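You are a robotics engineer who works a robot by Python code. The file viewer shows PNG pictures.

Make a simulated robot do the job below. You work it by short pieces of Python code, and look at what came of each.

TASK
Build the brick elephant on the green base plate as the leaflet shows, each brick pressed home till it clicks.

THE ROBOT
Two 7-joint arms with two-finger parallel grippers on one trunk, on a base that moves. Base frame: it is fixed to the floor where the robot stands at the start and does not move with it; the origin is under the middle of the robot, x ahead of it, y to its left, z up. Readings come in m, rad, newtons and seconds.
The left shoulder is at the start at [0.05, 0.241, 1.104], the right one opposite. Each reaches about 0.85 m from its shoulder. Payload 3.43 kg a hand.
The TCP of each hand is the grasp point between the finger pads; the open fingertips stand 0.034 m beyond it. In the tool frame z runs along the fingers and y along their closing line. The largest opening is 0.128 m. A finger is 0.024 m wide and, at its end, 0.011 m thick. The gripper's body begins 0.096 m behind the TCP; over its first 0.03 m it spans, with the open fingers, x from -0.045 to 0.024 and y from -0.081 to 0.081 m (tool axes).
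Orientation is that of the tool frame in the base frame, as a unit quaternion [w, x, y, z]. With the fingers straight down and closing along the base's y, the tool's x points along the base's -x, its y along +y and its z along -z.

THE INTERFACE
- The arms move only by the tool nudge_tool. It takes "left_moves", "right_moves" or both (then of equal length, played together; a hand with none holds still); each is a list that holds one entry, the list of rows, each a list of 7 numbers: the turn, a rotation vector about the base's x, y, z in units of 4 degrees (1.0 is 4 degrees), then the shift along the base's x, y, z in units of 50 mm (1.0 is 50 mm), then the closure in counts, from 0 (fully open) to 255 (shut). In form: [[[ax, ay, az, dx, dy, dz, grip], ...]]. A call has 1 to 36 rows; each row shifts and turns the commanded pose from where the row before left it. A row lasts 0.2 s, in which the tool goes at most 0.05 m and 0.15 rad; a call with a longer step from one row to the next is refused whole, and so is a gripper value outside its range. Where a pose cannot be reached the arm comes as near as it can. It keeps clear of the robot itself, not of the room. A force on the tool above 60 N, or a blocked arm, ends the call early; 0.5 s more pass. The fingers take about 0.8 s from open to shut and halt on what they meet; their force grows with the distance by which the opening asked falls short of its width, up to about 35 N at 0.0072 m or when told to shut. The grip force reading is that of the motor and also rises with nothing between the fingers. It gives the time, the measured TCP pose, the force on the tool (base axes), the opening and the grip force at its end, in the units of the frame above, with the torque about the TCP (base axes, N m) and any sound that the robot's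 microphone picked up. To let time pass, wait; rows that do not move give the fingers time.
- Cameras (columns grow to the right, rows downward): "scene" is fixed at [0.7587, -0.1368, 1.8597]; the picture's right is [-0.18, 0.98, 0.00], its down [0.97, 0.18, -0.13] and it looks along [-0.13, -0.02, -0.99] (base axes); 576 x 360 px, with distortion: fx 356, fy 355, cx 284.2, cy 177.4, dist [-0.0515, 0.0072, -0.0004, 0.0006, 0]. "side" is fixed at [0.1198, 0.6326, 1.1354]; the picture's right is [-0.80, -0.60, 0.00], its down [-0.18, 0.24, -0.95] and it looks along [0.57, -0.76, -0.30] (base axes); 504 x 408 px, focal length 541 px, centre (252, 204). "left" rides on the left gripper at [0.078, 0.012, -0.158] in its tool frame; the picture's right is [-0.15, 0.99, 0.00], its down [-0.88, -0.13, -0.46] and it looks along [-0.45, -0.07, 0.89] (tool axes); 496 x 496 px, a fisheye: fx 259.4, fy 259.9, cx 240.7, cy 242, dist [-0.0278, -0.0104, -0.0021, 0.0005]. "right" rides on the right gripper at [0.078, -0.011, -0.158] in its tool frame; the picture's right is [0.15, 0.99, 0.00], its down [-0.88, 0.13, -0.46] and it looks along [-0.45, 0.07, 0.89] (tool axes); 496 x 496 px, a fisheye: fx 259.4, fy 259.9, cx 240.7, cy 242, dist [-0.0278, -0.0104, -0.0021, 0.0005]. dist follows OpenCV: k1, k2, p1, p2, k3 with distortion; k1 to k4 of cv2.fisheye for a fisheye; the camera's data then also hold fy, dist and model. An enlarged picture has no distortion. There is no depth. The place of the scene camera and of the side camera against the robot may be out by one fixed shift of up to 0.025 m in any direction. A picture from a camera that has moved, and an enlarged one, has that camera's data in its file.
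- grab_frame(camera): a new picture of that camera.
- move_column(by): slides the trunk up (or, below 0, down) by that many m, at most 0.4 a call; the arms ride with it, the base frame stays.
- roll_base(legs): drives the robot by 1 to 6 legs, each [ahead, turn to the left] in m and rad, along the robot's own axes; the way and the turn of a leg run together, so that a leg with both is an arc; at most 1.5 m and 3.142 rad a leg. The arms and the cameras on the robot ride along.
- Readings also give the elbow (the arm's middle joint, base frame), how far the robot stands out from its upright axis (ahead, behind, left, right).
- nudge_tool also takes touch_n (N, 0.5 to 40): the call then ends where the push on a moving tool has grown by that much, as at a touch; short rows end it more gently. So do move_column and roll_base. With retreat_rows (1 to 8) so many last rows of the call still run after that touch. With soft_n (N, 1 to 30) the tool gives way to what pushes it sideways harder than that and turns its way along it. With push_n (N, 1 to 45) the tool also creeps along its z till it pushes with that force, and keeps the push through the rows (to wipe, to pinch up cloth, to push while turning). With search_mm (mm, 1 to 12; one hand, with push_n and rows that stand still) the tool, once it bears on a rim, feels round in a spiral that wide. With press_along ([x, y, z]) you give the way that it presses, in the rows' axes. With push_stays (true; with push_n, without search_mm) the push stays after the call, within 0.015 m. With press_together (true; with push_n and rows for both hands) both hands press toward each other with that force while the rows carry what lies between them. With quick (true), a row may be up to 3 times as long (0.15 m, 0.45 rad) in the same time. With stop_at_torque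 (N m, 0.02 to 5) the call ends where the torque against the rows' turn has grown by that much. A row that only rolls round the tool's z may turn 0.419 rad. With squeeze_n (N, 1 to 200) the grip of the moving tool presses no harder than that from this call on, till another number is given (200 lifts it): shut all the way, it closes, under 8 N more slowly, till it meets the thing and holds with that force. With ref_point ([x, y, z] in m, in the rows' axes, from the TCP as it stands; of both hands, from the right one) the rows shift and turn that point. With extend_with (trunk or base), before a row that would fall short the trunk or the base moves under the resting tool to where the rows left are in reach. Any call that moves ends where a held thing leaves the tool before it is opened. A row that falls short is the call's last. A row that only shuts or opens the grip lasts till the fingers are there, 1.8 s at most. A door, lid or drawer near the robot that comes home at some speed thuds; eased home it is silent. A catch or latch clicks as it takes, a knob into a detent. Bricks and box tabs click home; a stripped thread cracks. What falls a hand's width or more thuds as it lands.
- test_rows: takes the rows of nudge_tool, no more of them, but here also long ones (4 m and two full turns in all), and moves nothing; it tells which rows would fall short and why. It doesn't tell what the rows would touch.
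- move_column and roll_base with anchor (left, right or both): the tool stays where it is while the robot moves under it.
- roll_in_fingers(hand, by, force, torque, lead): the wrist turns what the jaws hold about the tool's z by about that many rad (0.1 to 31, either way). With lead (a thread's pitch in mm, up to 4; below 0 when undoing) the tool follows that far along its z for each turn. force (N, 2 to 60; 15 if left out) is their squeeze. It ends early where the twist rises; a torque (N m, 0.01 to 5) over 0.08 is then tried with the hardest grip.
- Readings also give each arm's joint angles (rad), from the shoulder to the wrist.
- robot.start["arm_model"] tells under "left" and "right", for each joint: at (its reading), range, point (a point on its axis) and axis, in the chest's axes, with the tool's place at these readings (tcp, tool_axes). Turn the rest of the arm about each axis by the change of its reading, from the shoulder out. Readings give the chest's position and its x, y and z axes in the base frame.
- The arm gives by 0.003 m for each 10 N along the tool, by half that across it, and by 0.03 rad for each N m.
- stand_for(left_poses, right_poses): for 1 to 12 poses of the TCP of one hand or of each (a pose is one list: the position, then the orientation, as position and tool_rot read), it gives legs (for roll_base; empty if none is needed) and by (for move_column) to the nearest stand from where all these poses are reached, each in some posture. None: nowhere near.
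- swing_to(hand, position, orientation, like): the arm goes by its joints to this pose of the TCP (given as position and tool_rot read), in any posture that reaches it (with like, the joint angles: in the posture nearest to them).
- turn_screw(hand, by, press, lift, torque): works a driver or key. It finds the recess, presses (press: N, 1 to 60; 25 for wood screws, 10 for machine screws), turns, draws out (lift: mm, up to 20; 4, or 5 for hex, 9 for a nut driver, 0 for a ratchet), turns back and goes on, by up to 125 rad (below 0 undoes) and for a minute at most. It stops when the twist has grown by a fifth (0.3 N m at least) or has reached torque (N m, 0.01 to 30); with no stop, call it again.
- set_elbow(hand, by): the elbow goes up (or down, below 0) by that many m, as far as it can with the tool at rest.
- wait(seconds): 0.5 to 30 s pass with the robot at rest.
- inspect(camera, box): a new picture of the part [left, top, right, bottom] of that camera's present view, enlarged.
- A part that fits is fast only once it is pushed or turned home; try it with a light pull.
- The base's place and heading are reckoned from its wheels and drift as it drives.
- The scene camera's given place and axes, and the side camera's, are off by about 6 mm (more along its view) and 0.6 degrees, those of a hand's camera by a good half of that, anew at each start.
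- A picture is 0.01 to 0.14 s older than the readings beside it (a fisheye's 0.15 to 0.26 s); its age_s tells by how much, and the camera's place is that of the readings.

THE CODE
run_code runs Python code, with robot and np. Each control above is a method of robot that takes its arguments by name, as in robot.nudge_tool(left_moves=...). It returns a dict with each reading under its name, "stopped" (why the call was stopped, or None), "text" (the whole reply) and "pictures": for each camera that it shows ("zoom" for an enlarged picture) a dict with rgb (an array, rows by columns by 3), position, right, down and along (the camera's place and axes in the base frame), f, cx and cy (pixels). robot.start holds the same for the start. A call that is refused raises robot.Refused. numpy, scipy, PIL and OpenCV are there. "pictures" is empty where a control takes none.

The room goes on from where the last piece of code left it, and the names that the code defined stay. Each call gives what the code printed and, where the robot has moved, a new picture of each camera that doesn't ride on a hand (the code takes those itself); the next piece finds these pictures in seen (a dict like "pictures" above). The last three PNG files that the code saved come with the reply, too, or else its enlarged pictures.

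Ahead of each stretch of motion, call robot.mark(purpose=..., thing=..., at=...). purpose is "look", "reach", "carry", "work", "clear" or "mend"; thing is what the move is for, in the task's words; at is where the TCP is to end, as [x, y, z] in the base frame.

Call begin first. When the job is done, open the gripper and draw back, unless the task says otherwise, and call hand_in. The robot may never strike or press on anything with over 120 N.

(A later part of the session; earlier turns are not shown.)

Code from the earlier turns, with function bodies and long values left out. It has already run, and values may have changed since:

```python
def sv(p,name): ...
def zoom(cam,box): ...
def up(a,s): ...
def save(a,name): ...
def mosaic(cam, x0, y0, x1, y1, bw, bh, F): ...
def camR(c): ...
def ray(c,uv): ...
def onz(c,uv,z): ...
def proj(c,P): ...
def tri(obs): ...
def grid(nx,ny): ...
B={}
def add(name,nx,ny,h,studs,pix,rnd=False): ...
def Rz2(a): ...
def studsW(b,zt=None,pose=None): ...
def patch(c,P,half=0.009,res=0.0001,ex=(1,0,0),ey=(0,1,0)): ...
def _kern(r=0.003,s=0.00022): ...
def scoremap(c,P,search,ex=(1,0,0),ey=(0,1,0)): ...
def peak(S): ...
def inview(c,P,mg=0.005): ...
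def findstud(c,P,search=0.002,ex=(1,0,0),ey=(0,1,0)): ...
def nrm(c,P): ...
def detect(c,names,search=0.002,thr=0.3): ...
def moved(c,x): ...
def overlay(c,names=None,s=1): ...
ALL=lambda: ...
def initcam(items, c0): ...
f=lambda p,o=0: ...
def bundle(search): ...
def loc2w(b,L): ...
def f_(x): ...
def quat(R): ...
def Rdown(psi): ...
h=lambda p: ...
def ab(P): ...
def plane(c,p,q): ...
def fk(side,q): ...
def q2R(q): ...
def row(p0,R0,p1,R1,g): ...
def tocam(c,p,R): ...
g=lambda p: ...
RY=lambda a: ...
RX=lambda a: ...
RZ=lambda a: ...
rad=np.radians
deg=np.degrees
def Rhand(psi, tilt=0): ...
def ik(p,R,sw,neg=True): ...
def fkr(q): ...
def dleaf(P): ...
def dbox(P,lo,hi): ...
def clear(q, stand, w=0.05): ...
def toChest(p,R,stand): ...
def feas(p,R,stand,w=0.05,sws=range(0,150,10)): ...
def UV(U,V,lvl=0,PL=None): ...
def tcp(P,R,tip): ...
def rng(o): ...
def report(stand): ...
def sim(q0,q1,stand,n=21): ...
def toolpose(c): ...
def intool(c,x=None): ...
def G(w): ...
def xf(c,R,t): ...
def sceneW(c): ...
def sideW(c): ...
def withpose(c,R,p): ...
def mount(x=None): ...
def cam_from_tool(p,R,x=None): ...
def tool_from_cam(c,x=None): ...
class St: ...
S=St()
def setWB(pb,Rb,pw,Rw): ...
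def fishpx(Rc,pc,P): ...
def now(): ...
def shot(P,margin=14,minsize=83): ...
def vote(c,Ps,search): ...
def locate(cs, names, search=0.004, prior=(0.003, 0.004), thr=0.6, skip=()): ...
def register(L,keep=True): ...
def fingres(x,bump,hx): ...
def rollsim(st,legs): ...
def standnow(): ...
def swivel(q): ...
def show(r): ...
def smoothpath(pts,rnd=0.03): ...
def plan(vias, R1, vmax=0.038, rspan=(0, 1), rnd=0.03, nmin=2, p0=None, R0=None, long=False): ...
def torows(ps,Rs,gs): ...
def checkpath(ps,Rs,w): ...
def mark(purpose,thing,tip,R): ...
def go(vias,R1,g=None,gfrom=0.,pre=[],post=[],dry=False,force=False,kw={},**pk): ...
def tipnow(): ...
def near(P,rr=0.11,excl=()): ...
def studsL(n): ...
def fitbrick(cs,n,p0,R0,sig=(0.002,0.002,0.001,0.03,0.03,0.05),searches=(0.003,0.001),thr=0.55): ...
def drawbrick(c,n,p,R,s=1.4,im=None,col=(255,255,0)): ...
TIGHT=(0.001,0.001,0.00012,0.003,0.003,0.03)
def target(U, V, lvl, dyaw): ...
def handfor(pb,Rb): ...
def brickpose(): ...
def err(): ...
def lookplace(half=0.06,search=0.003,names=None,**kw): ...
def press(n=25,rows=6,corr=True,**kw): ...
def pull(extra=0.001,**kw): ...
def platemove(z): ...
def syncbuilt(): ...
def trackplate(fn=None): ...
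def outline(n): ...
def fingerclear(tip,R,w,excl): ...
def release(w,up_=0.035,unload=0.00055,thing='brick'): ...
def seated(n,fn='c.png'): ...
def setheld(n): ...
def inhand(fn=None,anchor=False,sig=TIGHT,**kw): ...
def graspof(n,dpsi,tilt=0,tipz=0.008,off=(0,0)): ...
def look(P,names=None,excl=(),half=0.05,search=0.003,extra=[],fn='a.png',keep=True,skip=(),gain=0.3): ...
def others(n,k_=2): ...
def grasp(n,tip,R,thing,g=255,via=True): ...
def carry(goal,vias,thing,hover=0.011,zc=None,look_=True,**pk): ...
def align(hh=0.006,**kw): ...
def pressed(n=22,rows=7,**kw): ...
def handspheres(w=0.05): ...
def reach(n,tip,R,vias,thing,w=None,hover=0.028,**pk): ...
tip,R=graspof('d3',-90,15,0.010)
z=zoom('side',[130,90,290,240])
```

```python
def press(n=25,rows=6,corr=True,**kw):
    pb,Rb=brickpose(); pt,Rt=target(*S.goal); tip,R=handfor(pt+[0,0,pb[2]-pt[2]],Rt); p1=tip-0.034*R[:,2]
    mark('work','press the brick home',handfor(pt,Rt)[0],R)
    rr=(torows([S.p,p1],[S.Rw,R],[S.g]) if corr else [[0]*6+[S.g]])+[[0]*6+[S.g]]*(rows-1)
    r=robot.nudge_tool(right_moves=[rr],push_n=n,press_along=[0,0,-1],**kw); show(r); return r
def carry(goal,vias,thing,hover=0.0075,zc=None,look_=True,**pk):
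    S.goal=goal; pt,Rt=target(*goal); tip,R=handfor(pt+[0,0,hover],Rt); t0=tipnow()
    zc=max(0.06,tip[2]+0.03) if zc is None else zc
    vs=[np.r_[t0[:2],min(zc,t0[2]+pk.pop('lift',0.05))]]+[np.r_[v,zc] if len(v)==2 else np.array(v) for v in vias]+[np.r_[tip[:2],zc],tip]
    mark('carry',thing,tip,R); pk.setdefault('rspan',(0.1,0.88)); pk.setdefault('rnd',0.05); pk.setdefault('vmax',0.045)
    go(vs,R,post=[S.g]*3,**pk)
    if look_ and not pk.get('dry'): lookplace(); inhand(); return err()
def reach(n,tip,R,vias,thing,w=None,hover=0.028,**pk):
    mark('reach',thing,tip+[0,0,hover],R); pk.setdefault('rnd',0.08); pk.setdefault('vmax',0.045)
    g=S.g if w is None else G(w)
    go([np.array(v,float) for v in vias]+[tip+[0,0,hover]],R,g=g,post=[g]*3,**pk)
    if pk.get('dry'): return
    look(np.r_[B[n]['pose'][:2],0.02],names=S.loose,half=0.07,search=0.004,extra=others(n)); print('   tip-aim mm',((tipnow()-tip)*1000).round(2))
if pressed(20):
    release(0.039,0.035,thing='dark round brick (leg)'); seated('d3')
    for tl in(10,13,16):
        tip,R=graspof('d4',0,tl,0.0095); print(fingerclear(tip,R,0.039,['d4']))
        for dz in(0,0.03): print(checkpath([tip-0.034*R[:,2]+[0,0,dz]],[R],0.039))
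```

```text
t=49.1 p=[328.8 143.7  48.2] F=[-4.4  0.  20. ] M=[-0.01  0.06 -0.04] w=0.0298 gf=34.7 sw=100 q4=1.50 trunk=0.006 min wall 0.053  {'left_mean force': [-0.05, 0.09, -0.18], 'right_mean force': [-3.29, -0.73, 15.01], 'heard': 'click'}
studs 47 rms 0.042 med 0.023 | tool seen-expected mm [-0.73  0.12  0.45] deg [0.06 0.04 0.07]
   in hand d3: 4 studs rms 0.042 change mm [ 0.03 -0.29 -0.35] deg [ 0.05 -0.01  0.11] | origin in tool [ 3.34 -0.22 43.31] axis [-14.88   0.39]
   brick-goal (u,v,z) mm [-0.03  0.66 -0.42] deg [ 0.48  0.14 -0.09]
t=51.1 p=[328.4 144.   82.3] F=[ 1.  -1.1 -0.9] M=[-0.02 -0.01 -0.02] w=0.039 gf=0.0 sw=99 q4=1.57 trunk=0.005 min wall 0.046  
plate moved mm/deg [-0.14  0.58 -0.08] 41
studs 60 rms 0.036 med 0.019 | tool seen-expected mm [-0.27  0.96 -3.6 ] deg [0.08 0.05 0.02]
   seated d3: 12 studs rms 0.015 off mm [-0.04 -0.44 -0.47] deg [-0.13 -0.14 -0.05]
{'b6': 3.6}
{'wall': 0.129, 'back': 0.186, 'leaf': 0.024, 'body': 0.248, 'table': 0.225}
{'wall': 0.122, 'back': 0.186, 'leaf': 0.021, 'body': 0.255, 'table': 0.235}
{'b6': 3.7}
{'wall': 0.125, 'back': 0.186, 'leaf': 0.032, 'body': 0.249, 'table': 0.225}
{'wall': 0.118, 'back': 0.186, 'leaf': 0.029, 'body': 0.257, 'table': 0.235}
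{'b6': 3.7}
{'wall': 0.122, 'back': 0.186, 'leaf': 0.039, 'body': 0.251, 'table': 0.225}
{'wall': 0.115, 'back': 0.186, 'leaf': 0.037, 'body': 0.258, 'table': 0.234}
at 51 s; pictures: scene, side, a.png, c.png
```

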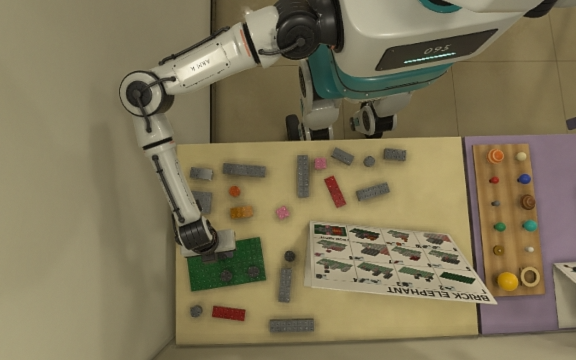

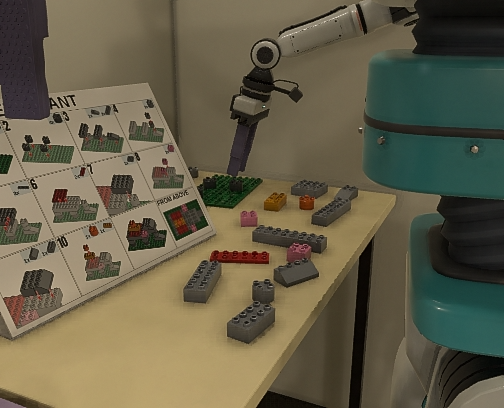

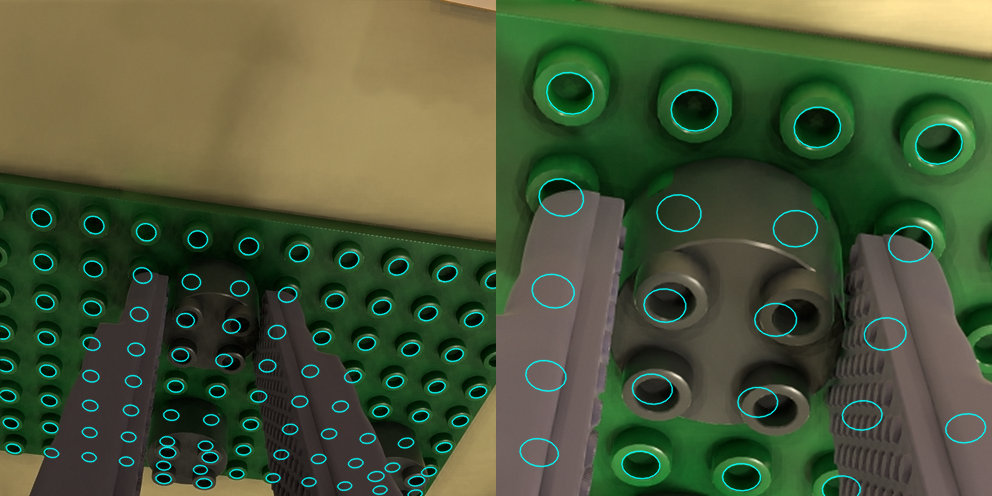

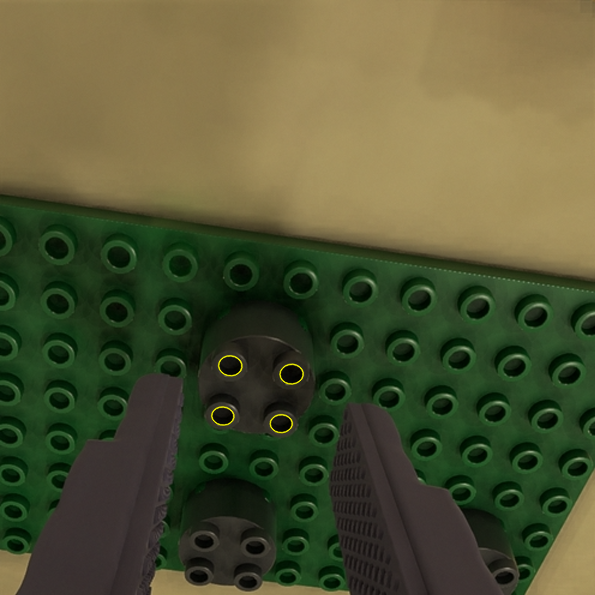

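```python
def seated(n,fn='c.png'):
    b=B[n]; pt,Rt=target(*S.at[n]); L=look(pt+[0,0,0.012],names=['plate']+[m for m in S.built if m!=n],half=0.06,fn=None,keep=False,gain=0,search=0.004)
    if L is not None:
        z=shot(studsW(b),16); cs=L['cs']+[z]
        f_=fitbrick(cs,n,pt,Rt,sig=(0.002,0.002,0.004,0.02,0.02,0.03))
        if f_ is not None:
            p,R,x,k_,e=f_; print(f'   seated {n}: {k_} studs rms {e:.3f} off mm {(x[:3]*1000).round(2)} deg {deg(x[3:]).round(2)}')
        if fn: save(drawbrick(L['cs'][0],n,pt,Rt,1.2),fn)
    now()
S.t=S.t+0.3*np.array([0.00027,-0.00096,0.0036]); now()
tip,R=graspof('d4',0,10,0.009)
reach('d4',tip,R,[(0.345,0.27,0.05)],'fourth dark round brick (leg)',rspan=(0,0.75))
grasp('d4',tip,R,'fourth dark round brick (leg)')
e,a=carry((2,2,0,np.pi/2),[],'dark round brick (leg)',zc=0.05,rspan=(0.25,0.92))
```

```text
t=55.7 p=[348.2 334.9  70.9] F=[0.4 0.1 0.7] M=[-0.03  0.03  0.02] w=0.039 gf=0.1 sw=78 q4=1.43 trunk=0.005 min leaf 0.024  {'left_mean force': [-0.18, 0.1, -0.19], 'right_mean force': [-0.34, 0.2, 0.19]}
studs 28 rms 0.036 med 0.018 | tool seen-expected mm [-0.45 -0.57 -0.25] deg [-0.06 -0.02 -0.06]
   tip-aim mm [-0.71  0.21 28.21]
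t=57.2 p=[349.1 334.   42.9] F=[ 0.2 -0.4  0.6] M=[-0.02 -0.02  0.  ] w=0.0303 gf=34.6 sw=79 q4=1.37 trunk=0.005 min leaf 0.026  {'left_mean force': [-0.2, 0.12, 0.21], 'right_mean force': [-0.08, -0.31, -0.15]}
studs 21 rms 0.026 med 0.017 | tool seen-expected mm [-0.8  -0.28 -0.61] deg [-0.01 -0.05 -0.09]
   tip-aim mm [-0.3  -0.55 -0.23]
   in hand d4: 4 studs rms 0.037 change mm [-0.28  0.1  -0.  ] deg [-0.01 -0.09  0.03] | origin in tool [ 2.09 -0.24 42.54] axis [-9.7   0.07]
t=62.3 p=[321.6 223.3  56.4] F=[-0.6 -0.7 -0.2] M=[ 0.04 -0.01  0.  ] w=0.0303 gf=35.0 sw=90 q4=1.64 trunk=0.005 min wall 0.068  {'left_mean force': [0.29, 0.3, -0.18], 'right_mean force': [-0.15, 0.07, -0.05]}
studs 26 rms 0.044 med 0.028 | tool seen-expected mm [-0.7   0.75 -0.51] deg [-0.02  0.09 -0.05]
   in hand d4: 4 studs rms 0.048 change mm [-0.02  0.05 -0.02] deg [ 0.   -0.03 -0.08] | origin in tool [ 2.1  -0.19 42.56] axis [-9.66  0.07]
   brick-goal (u,v,z) mm [-0.07  0.37  7.22] deg [-0.    0.22 -0.15]
at 62 s; pictures: scene, side, b.png, a.png
```

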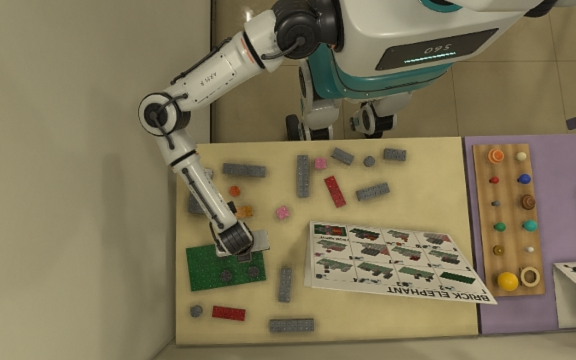

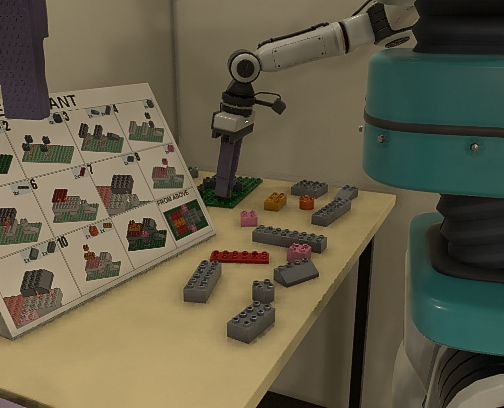

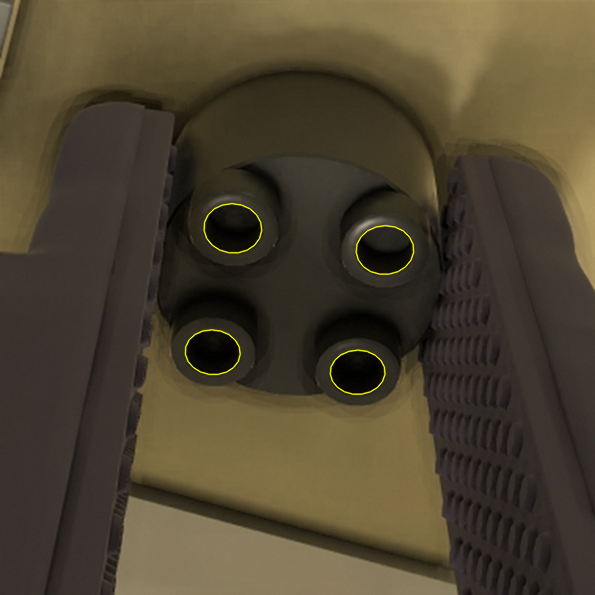

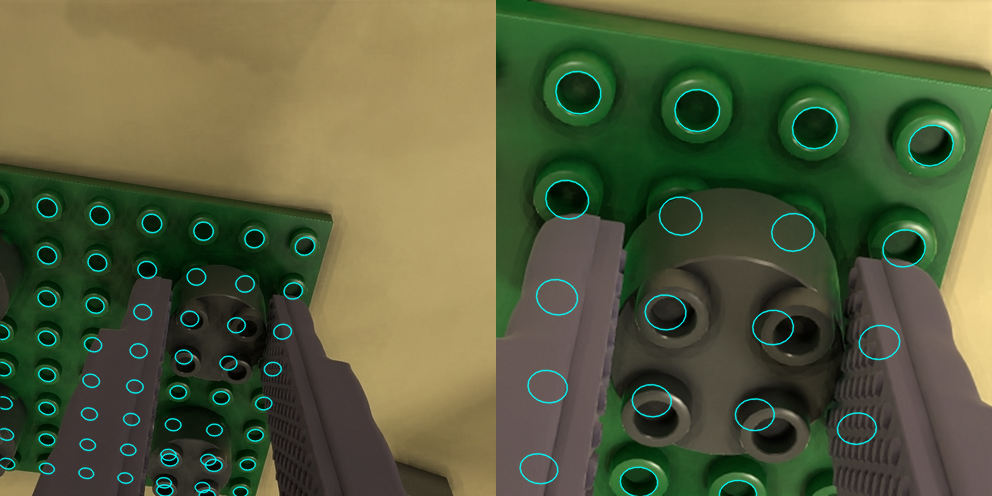

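```python
if pressed(20):
    release(0.044,0.037,thing='dark round brick (leg)'); seated('d4')
    for tl in(0,-5):
        tip,R=graspof('b6',0,tl,0.004); print(fingerclear(tip,R,0.044,['b6']))
        reach('b6',tip,R,[(0.42,0.26,0.05)],'grey 2x6 brick',dry=True,rspan=(0,0.7))
        print(checkpath([tip-0.034*R[:,2]],[R],0.044))
```

```text
t=64.0 p=[320.2 223.9  48. ] F=[-6.3 -1.6 21.5] M=[0.   0.06 0.04] w=0.0303 gf=34.9 sw=90 q4=1.62 trunk=0.005 min wall 0.072  {'left_mean force': [0.11, -0.01, -0.03], 'right_mean force': [-3.24, -1.97, 15.35], 'heard': 'click'}
studs 26 rms 0.038 med 0.027 | tool seen-expected mm [0.38 0.04 0.47] deg [0.01 0.06 0.09]
   in hand d4: 4 studs rms 0.040 change mm [ 0.24  0.32 -0.25] deg [ 0.03 -0.01 -0.16] | origin in tool [ 1.89  0.08 42.83] axis [-9.68  0.04]
   brick-goal (u,v,z) mm [ 0.04  0.54 -0.45] deg [ 0.29 -0.27 -0.03]
t=66.0 p=[319.8 224.   87. ] F=[0.4 0.9 0.3] M=[-0.02 -0.03  0.  ] w=0.0439 gf=0.0 sw=89 q4=1.69 trunk=0.004 min wall 0.063  
plate moved mm/deg [ 0.03  1.42 -0.23] 24
studs 38 rms 0.084 med 0.022 | tool seen-expected mm [ 1.08  0.53 -5.36] deg [0.12 0.12 0.03]
   seated d4: 12 studs rms 0.027 off mm [ 0.29  0.02 -0.37] deg [-0.05  0.14  0.  ]
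{}
9 rows {'wall': 0.064, 'back': 0.123, 'leaf': 0.03, 'body': 0.231, 'table': 0.229} every row is in reach
{'wall': 0.211, 'back': 0.123, 'leaf': 0.022, 'body': 0.223, 'table': 0.232}
{}
10 rows {'wall': 0.064, 'back': 0.105, 'leaf': 0.04, 'body': 0.224, 'table': 0.229} every row is in reach
{'wall': 0.245, 'back': 0.105, 'leaf': 0.03, 'body': 0.216, 'table': 0.231}
at 66 s; pictures: scene, side, a.png, c.png
```

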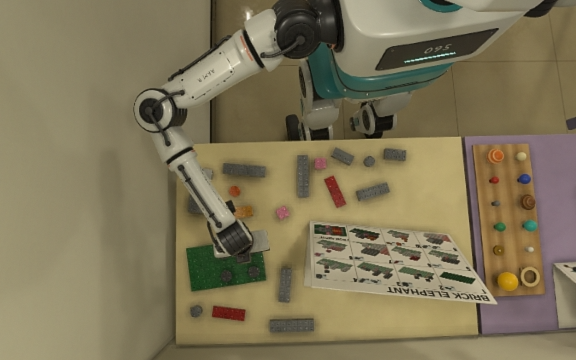

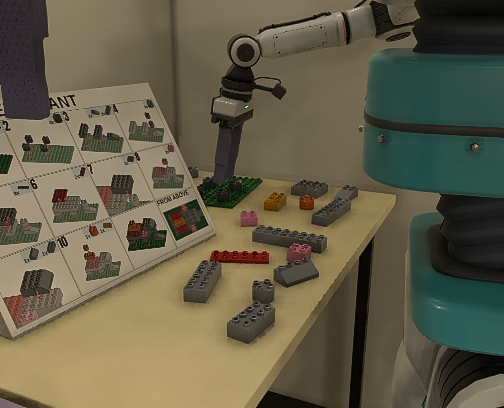

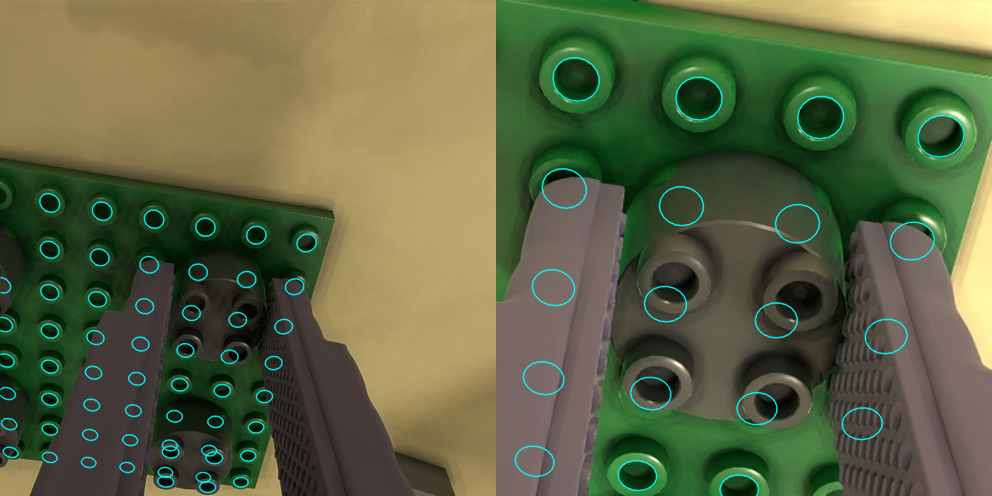

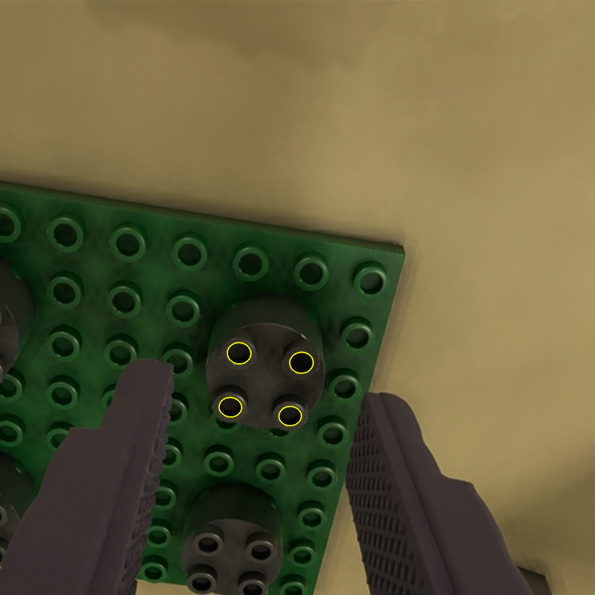

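```python
tip,R=graspof('b6',0,0,0.004)
reach('b6',tip,R,[(0.42,0.26,0.05)],'grey 2x6 brick',rspan=(0,0.7),hover=0.03)
grasp('b6',tip,R,'grey 2x6 brick')
e,a=carry((2,4,1,np.pi/2),[],'grey 2x6 brick',zc=0.052,rnd=0.025,rspan=(0.25,0.9))
```

```text
t=67.8 p=[433.2 323.3  66.8] F=[-0.1  0.4  0.1] M=[ 0.01 -0.02 -0.01] w=0.0439 gf=0.1 sw=66 q4=0.94 trunk=0.004 min leaf 0.033  {'left_mean force': [-0.08, 0.07, 0.03], 'right_mean force': [0.04, 0.29, 0.27]}
studs 22 rms 0.049 med 0.036 | tool seen-expected mm [-0.83  0.27  0.23] deg [ 0.21 -0.14 -0.05]
   tip-aim mm [ 1.2   0.57 29.05]
t=69.7 p=[429.4 322.8  38.7] F=[ 0.6 -0.2 -0.2] M=[0.01 0.01 0.  ] w=0.0304 gf=34.6 sw=66 q4=0.87 trunk=0.004 min leaf 0.021  {'left_mean force': [-0.34, 0.0, -0.64], 'right_mean force': [0.16, -0.04, 0.13]}
Traceback (most recent call last):
  File "code36", line 17, in grasp
    L=look(np.r_[B[n]['pose'][:2],0.02],names=S.loose,excl=[n],half=0.07,extra=others(n),fn=None)
  File "code36", line 7, in look
    L=locate(cs,names,search,skip=skip)
  File "code23", line 46, in locate
    vis=[p[2] for p in pts if inview(c0,p[2])]; x[:3]=-vote(c0,vis[::max(1,len(vis)//40)],search)
                                                       ~~~~^^^^^^^^^^^^^^^^^^^^^^^^^^^^^^^^^^^^^^
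  File "code23", line 40, in vote
    j,i=np.unravel_index(cv2.GaussianBlur(acc,(0,0),1.5).argmax(),acc.shape); return np.array([(i-m)*RES,(j-m)*RES,0])
                                                                  ^^^^^^^^^
AttributeError: 'int' object has no attribute 'shape'
at 70 s; pictures: scene, side, a.png
```

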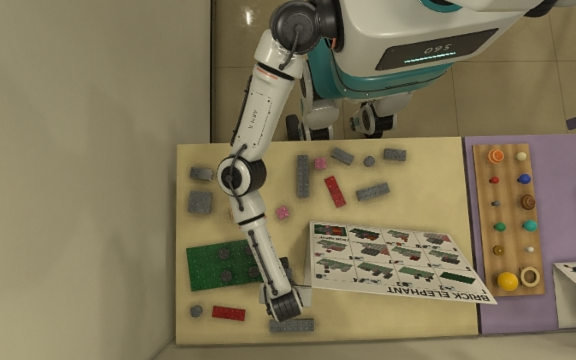

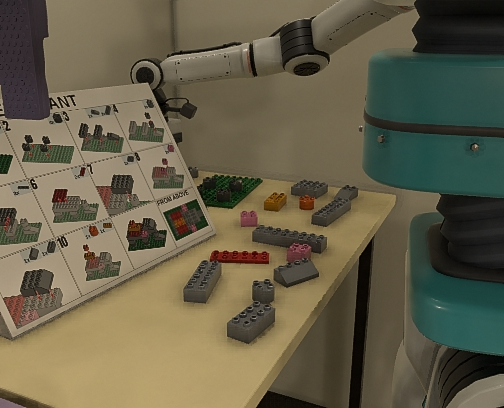

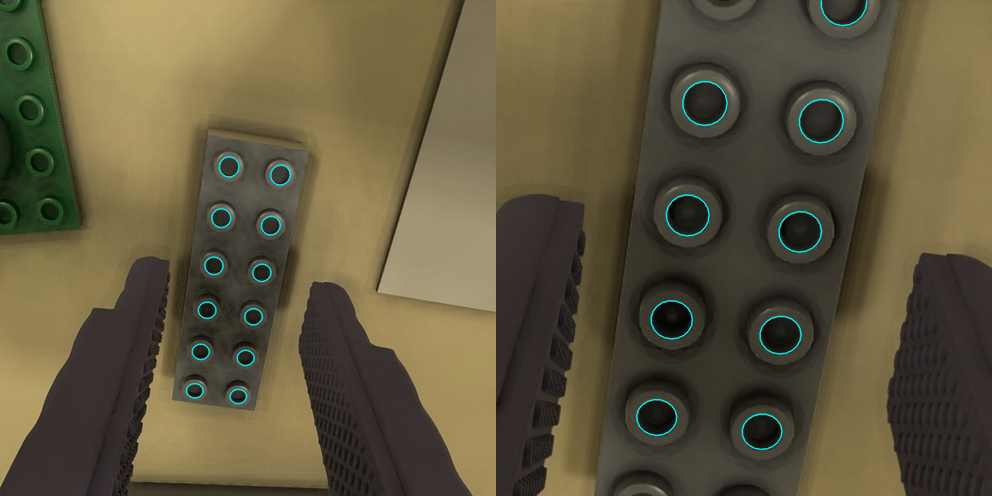

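```python
_vote=vote
def vote(c,Ps,search):
    return _vote(c,Ps,search) if any(inview(c,P) for P in Ps) else np.zeros(3)
MED=(0.001,0.001,0.0005,0.004,0.004,0.03)
def grasp(n,tip,R,thing,g=255,via=True,**kw):
    mark('reach',thing,tip,R); t0=tipnow()
    go(([tip+[0,0,0.7*(t0[2]-tip[2])]] if via and np.linalg.norm((t0-tip)[:2])>0.0015 else [])+[tip],R,vmax=0.015,rnd=0.008,rspan=(0,0.6),post=[g,g],**kw)
    held(n,tip)
def held(n,tip):
    L=look(np.r_[B[n]['pose'][:2],0.02],names=S.loose+['plate'],excl=[n],half=0.07,extra=others(n),fn=None,gain=0.1)
    print('   tip-aim mm',((tipnow()-tip)*1000).round(2)); setheld(n); inhand(anchor=True,fn='b.png',sig=TIGHT if (L is not None and L['n']>12 and B[n]['nx']<3) else MED)
held('b6',tip)
e,a=carry((2,4,1,np.pi/2),[],'grey 2x6 brick',zc=0.052,rnd=0.025,rspan=(0.25,0.9))
```

```text
studs 4 rms 0.011 med 0.008 | tool seen-expected mm [ 1.56  0.68 -0.11] deg [-0.    0.02  0.03]
   tip-aim mm [-0.4  -0.13  0.6 ]
   in hand b6: 24 studs rms 0.054 change mm [ 0.04 -0.21  0.36] deg [ 0.09 -0.18 -0.05] | origin in tool [-0.49  0.03 38.24] axis [ 0.24 -0.49]
t=71.6 p=[357.4 230.8  70.5] F=[-0.8 -0.   0. ] M=[ 0.   -0.03  0.03] w=0.0304 gf=34.4 sw=78 q4=1.32 trunk=0.004 min leaf 0.084  {'left_mean force': [-0.28, -0.07, -0.07], 'right_mean force': [0.1, -0.17, -0.11]}
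studs 25 rms 0.036 med 0.023 | tool seen-expected mm [ 0.09 -0.67  0.07] deg [ 0.02  0.09 -0.02]
   in hand b6: 24 studs rms 0.049 change mm [-0.04 -0.01 -0.03] deg [ 0.03  0.05 -0.03] | origin in tool [-0.44  0.03 38.27] axis [ 0.19 -0.51]
   brick-goal (u,v,z) mm [-0.34 -0.03  6.73] deg [-0.42  0.02  0.02]
at 72 s; pictures: scene, side, b.png, a.png
```

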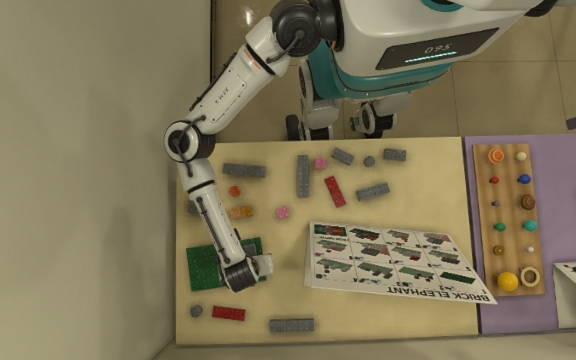

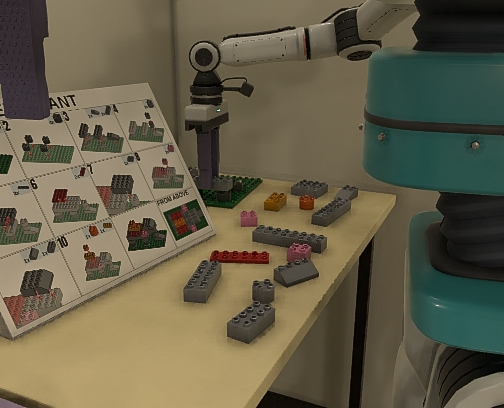

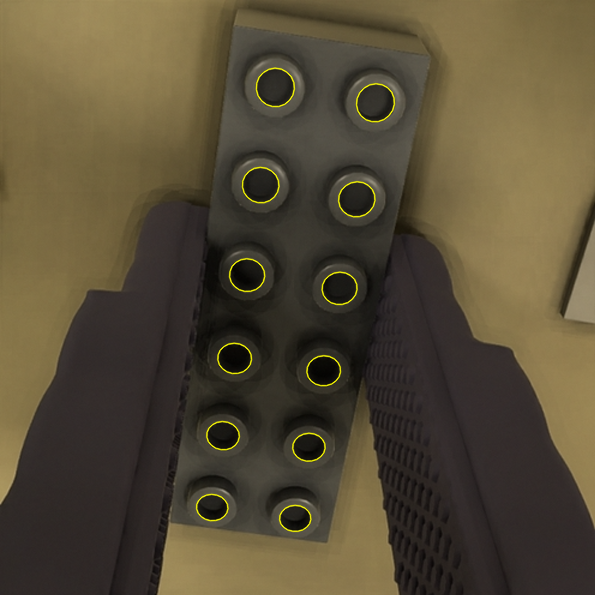

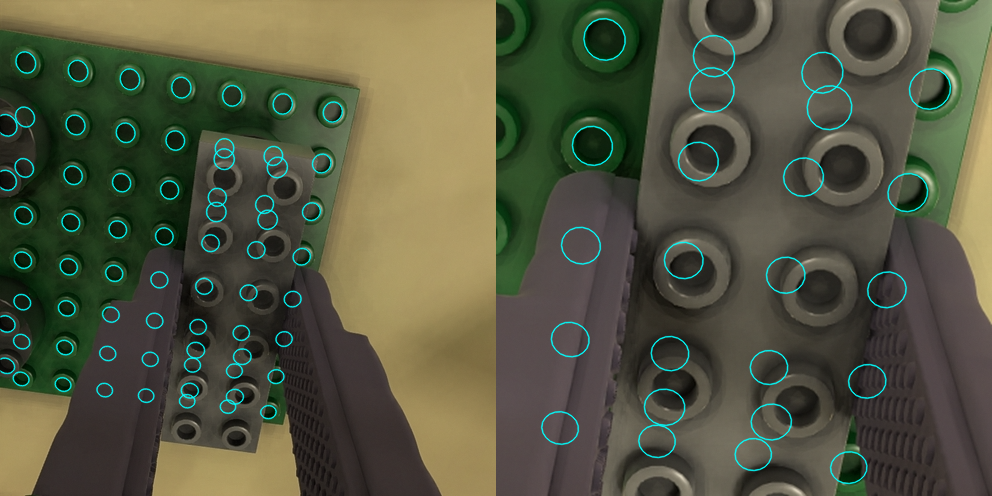

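```python
def hidden(names):
    Rc,pc=cam_from_tool(S.p,S.Rw); boxes=[]
    for n in S.built: b=B[n]; boxes.append((n,np.r_[b['pose'][:2],b['z0']],RZ(b['pose'][2])))
    if getattr(S,'held',None): boxes.append((S.held,*brickpose()))
    sk=set()
    for n in names:
        P=studsW(B[n]); hid=np.zeros(len(P),bool)
        for m,p,R in boxes:
            if m==n: continue
            b=B[m]; lo=np.array([-b['nx']*.008-0.001,-b['ny']*.008-0.001,0]); hi=np.array([-lo[0],-lo[1],b['h']+0.002])
            o=(P-p)@R; d=(pc-P)@R+1e-12; t1=(lo-o)/d; t2=(hi-o)/d; tn=np.minimum(t1,t2).max(1); tf=np.maximum(t1,t2).min(1); hid|=(tn<tf)&(tf>0)
        sk|={(n,i) for i in np.where(hid)[0]}
    return sk
def lookplace(half=0.065,search=0.003,names=None,**kw):
    pt,_=target(*S.goal); names=names or (['plate']+S.built); now()
    return look(pt+[0,0,0.005],names=names,half=half,search=search,skip=hidden(names),**kw)
def seated(n,fn='c.png'):
    b=B[n]; pt,Rt=target(*S.at[n]); names=['plate']+[m for m in S.built if m!=n]; now()
    L=look(pt+[0,0,0.012],names=names,half=0.07,fn=None,keep=False,gain=0,search=0.004,skip=hidden(names))
    if L is not None:
        z=shot(studsW(b),16); cs=L['cs']+[z]
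        f_=fitbrick(cs,n,pt,Rt,sig=(0.002,0.002,0.004,0.02,0.02,0.03))
        if f_ is not None:
            p,R,x,k_,e=f_; print(f'   seated {n}: {k_} studs rms {e:.3f} off mm {(x[:3]*1000).round(2)} deg {deg(x[3:]).round(2)}')
        if fn: save(drawbrick(L['cs'][0],n,pt,Rt,1.2),fn)
    now()
if pressed(28):
    release(0.044,0.036,thing='grey 2x6 brick'); seated('b6')
    tip,R=graspof('a6',-180,0,0.004); print(fingerclear(tip,R,0.044,['a6']))
    reach('a6',tip,R,[(0.17,0.3,0.06),(0.165,0.53,0.05)],'second grey 2x6 brick',dry=True,hover=0.03)
    tip,R=graspof('a6',0,0,0.004)
    reach('a6',tip,R,[(0.17,0.3,0.06),(0.165,0.53,0.05)],'second grey 2x6 brick',dry=True,hover=0.03)
```

```text
t=73.2 p=[356.1 230.2  63.7] F=[-7.1 -0.6 28.2] M=[-0.07  0.02  0.06] w=0.0304 gf=35.1 sw=78 q4=1.30 trunk=0.004 min leaf 0.083  {'left_mean force': [0.09, 0.25, 0.34], 'right_mean force': [-4.44, -1.64, 20.79], 'heard': 'click'}
studs 28 rms 0.064 med 0.027 | tool seen-expected mm [ 1.23 -0.36  0.14] deg [ 0.05 -0.09 -0.05]
   in hand b6: 24 studs rms 0.049 change mm [ 0.03 -0.   -0.1 ] deg [ 0.05  0.12 -0.03] | origin in tool [-0.48  0.05 38.34] axis [ 0.12 -0.53]
   brick-goal (u,v,z) mm [-0.01  0.25 -0.09] deg [ 0.25  0.01 -0.08]
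t=75.3 p=[355.8 230.   99.9] F=[-0.3  0.6 -1. ] M=[-0.03  0.01  0.  ] w=0.0437 gf=0.1 sw=76 q4=1.39 trunk=0.002 min leaf 0.084  
plate moved mm/deg [ 0.11  1.75 -0.21] 32
studs 40 rms 0.053 med 0.037 | tool seen-expected mm [ 1.14  0.31 -0.46] deg [ 0.03 -0.1  -0.08]
   seated b6: 32 studs rms 0.029 off mm [0.1  0.05 0.03] deg [-0.05 -0.12 -0.05]
{}
18 rows {'wall': 0.066, 'back': 0.199, 'leaf': 0.071, 'body': 0.102, 'table': 0.216} every row is in reach
21 rows {'wall': 0.066, 'back': 0.199, 'leaf': 0.066, 'body': 0.126, 'table': 0.216} every row is in reach
at 75 s; pictures: scene, side, a.png, c.png
```

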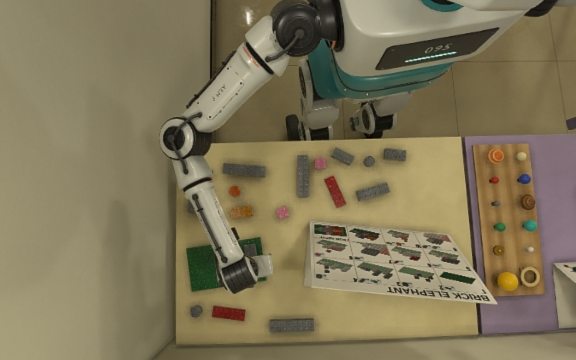

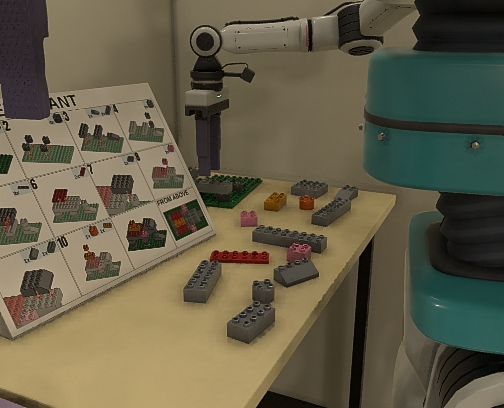

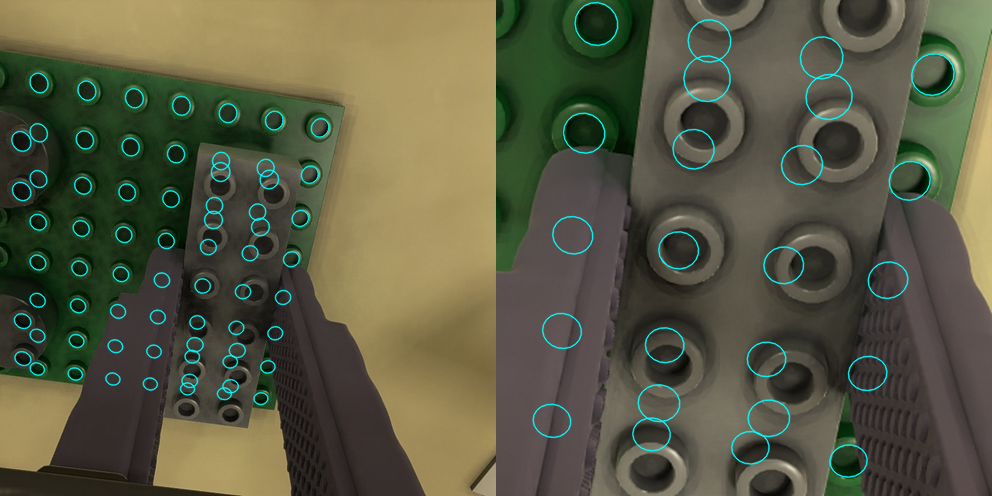

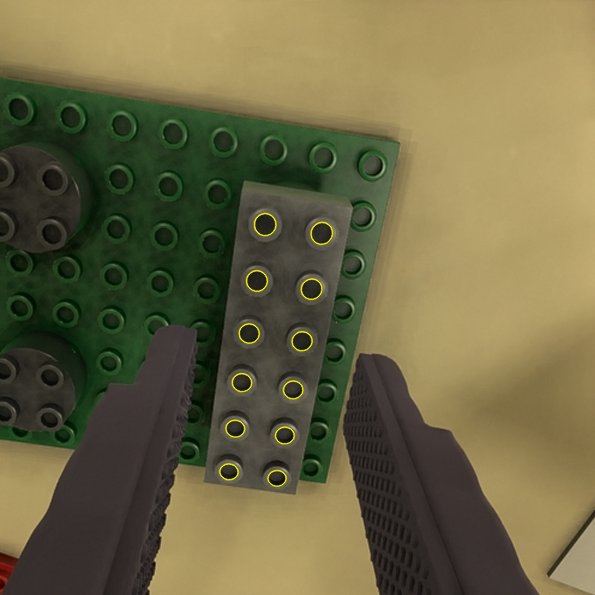

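```python
tip,R=graspof('a6',0,0,0.004)
reach('a6',tip,R,[(0.19,0.3,0.065),(0.165,0.53,0.05)],'second grey 2x6 brick',hover=0.03,rnd=0.12)
grasp('a6',tip,R,'second grey 2x6 brick')
e,a=carry((7,4,1,np.pi/2),[(0.17,0.33,0.062),(0.29,0.17,0.066)],'second grey 2x6 brick',zc=0.064,rnd=0.08,rspan=(0.08,0.88),lift=0.045)
```

```text
t=79.6 p=[166.1 594.4  68.5] F=[0.4 0.5 0.3] M=[-0.    0.03 -0.01] w=0.0437 gf=0.0 sw=61 q4=1.86 trunk=0.002 min leaf 0.078  {'left_mean force': [-0.06, -0.04, 0.1], 'right_mean force': [0.62, 0.32, 0.0]}
studs 45 rms 0.043 med 0.030 | tool seen-expected mm [ 0.09  0.94 -0.28] deg [-0.13 -0.06 -0.01]
   tip-aim mm [ 0.82  0.26 30.2 ]
t=81.8 p=[166.7 595.6  37.6] F=[-0.2  0.2 -0.1] M=[ 0.04 -0.01 -0.06] w=0.0309 gf=35.1 sw=61 q4=1.80 trunk=0.002 min leaf 0.076  {'left_mean force': [0.09, -0.14, -0.17], 'right_mean force': [0.04, -0.05, 0.27]}
studs 27 rms 0.043 med 0.024 | tool seen-expected mm [-1.43 -0.62  0.24] deg [-0.05 -0.03 -0.04]
   tip-aim mm [-0.11  0.05 -0.18]
   in hand a6: 24 studs rms 0.046 change mm [-0.05  0.01  0.28] deg [-0.05 -0.06 -0.04] | origin in tool [ 0.1  -0.11 37.53] axis [0.16 0.14]
t=86.7 p=[367.  148.9  71.1] F=[-0.1 -1.  -0.3] M=[-0.03 -0.01  0.  ] w=0.0309 gf=35.2 sw=80 q4=1.11 trunk=0.002 min wall 0.104  {'left_mean force': [-0.41, 0.09, -0.17], 'right_mean force': [0.33, -0.02, -0.29]}
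studs 46 rms 0.050 med 0.023 | tool seen-expected mm [0.9  0.91 0.03] deg [-0.12 -0.03  0.01]
   in hand a6: 24 studs rms 0.060 change mm [-0.07  0.11  0.01] deg [-0.02 -0.08 -0.06] | origin in tool [ 0.14 -0.   37.53] axis [0.24 0.16]
   brick-goal (u,v,z) mm [0.82 0.06 8.  ] deg [ 0.45 -0.26  0.25]
at 87 s; pictures: scene, side, b.png, a.png
```

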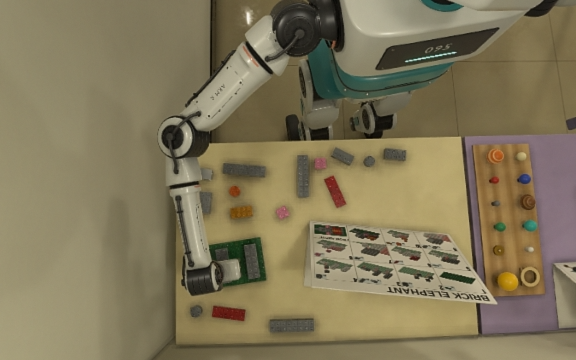

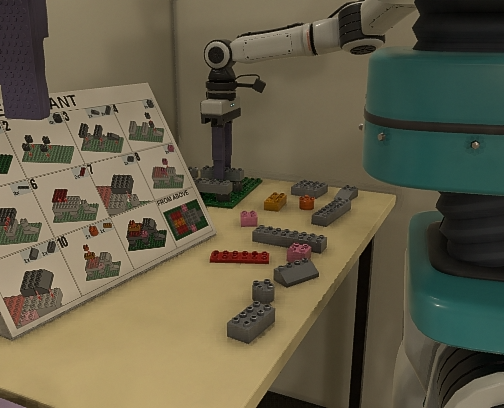

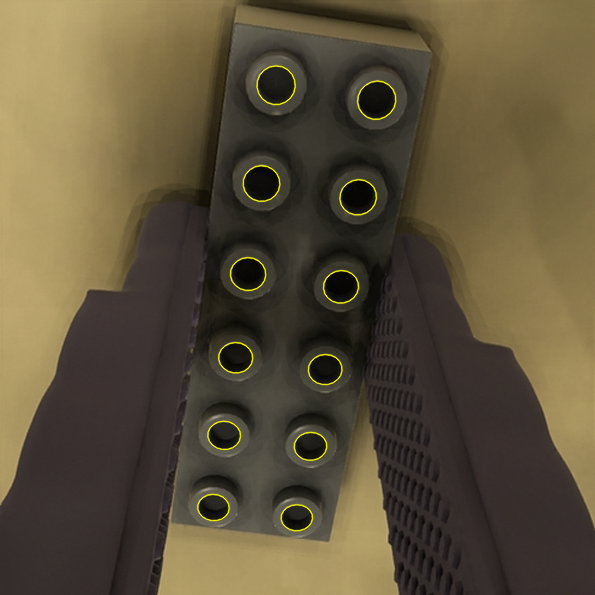

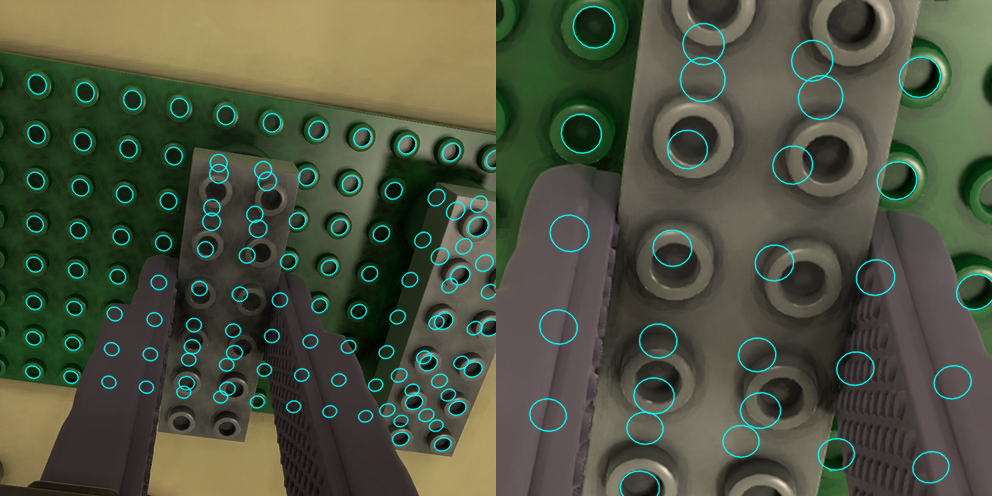

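```python
if pressed(28):
    release(0.044,0.036,thing='grey 2x6 brick'); seated('a6',None)
    tip,R=graspof('tr',-180,-8,0.0085,(-0.005,0)); print(fingerclear(tip,R,0.044,['tr']))
    reach('tr',tip,R,[(0.13,0.09,0.058)],'grey slope (trunk tip)',dry=True,hover=0.028)
    print(checkpath([tip-0.034*R[:,2]],[R],0.044))
    b=B['tr']; pt,Rt=target(12,4,0,0); hR=R.T@RZ(b['pose'][2]); hp=R.T@(np.r_[b['pose'][:2],0]-(tip-0.034*R[:,2])); R2=Rt@hR.T; p2=pt-R2@hp
    print(checkpath([p2,p2+[0,0,0.04]],[R2,R2],0.044),ik(*toChest(p2,R2,standnow()),rad(80)))
```

```text
t=88.3 p=[368.7 149.4  64.2] F=[-4.8  0.8 28.2] M=[0.01 0.42 0.12] w=0.0309 gf=34.9 sw=79 q4=1.06 trunk=0.002 min wall 0.113  {'left_mean force': [-0.18, -0.14, -0.15], 'right_mean force': [-4.12, -1.29, 19.75], 'heard': 'click'}
studs 44 rms 0.076 med 0.020 | tool seen-expected mm [-0.71  1.25 -0.99] deg [-0.08  0.07  0.28]
   in hand a6: 24 studs rms 0.052 change mm [-0.09  0.12  0.05] deg [ 0.03 -0.19 -0.04] | origin in tool [ 0.11  0.03 37.49] axis [0.35 0.11]
   brick-goal (u,v,z) mm [-0.1   0.12  0.15] deg [ 0.17 -0.09 -0.01]
t=90.4 p=[368.1 151.4  98.6] F=[-0.6 -0.3 -0.5] M=[-0.01 -0.03  0.  ] w=0.0439 gf=0.0 sw=78 q4=1.15 trunk=0.002 min wall 0.101  
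plate moved mm/deg [ 0.18  1.9  -0.44] 18
studs 58 rms 0.050 med 0.027 | tool seen-expected mm [-0.47 -0.6   0.21] deg [-0.01 -0.02  0.09]
   seated a6: 32 studs rms 0.036 off mm [ 0.03 -0.1   0.12] deg [ 0.29 -0.07 -0.06]
{}
22 rows {'wall': 0.027, 'back': 0.185, 'leaf': 0.161, 'body': 0.242, 'table': 0.219} every row is in reach
{'wall': 0.029, 'back': 0.443, 'leaf': 0.331, 'body': 0.235, 'table': 0.21}
{'wall': 0.034, 'back': 0.16, 'leaf': 0.223, 'body': 0.27, 'table': 0.24} [ 0.8539  0.9809 -0.9323  0.8867  1.1262 -1.3293 -1.6763]
at 90 s; pictures: scene, side, a.png
```

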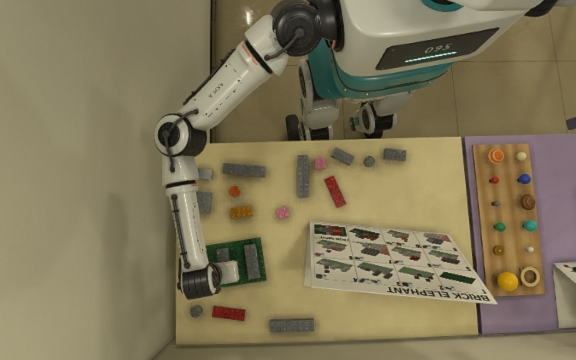

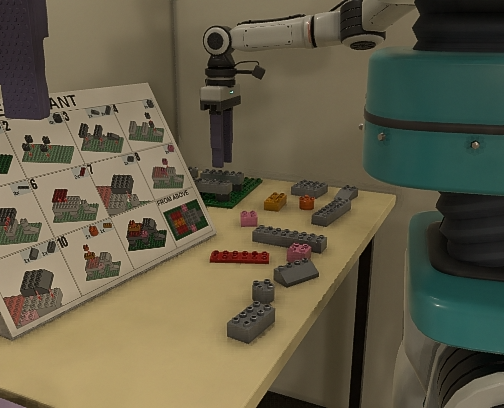

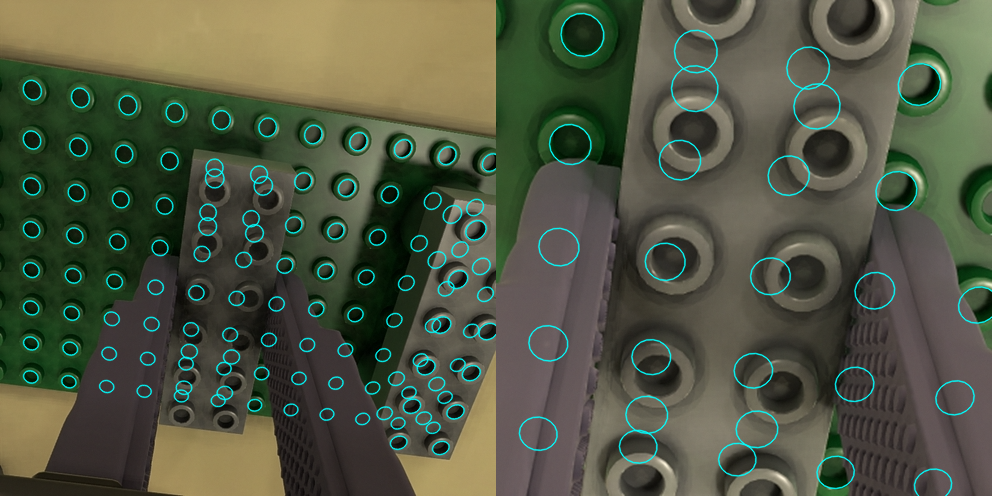

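```python
reach('tr',tip,R,[(0.13,0.09,0.058)],'grey slope (trunk tip)',hover=0.028,rspan=(0.05,1))
print('elbow',S.R@np.array(S.r['right_elbow'])+S.t,S.r['stands out'])
grasp('tr',tip,R,'grey slope (trunk tip)')
carry((12,4,0,0),[(0.22,0.10,0.055)],'grey slope (trunk tip)',zc=0.052,rnd=0.05,rspan=(0.06,0.92),long=True,dry=True)
```

```text
t=95.1 p=[91.9 69.1 69.8] F=[ 0.6 -0.2  0.1] M=[ 0.    0.01 -0.01] w=0.0439 gf=0.0 sw=144 q4=1.80 trunk=0.002 min wall 0.027  {'left_mean force': [0.28, 0.17, -0.03], 'right_mean force': [0.29, 0.03, 0.16]}
studs 34 rms 0.038 med 0.027 | tool seen-expected mm [ 0.17 -1.09  0.24] deg [-0.11  0.01 -0.05]
   tip-aim mm [-1.36 -1.38 27.94]
elbow [-0.079   0.0591  0.5524] [0.357, 0.28, 0.612, 0.64]
t=97.0 p=[94.  69.6 42.1] F=[-0.3 -0.3  0.5] M=[0.02 0.05 0.02] w=0.0304 gf=34.7 sw=145 q4=1.75 trunk=0.002 min wall 0.030  {'left_mean force': [-0.29, -0.12, -0.13], 'right_mean force': [-0.28, 0.07, 0.26]}
studs 27 rms 0.028 med 0.016 | tool seen-expected mm [0.34 0.51 0.08] deg [ 0.07  0.01 -0.02]
   tip-aim mm [ 0.67  0.48 -0.05]
   in hand tr: 4 studs rms 0.063 change mm [-0.12 -0.6   0.1 ] deg [-0.    0.12  0.03] | origin in tool [ 2.33  0.03 42.79] axis [ 8.01 -0.16]
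40 rows {'wall': 0.027, 'back': 0.161, 'leaf': 0.224, 'body': 0.236, 'table': 0.21} every row is in reach
at 97 s; pictures: scene, side, a.png, b.png
```

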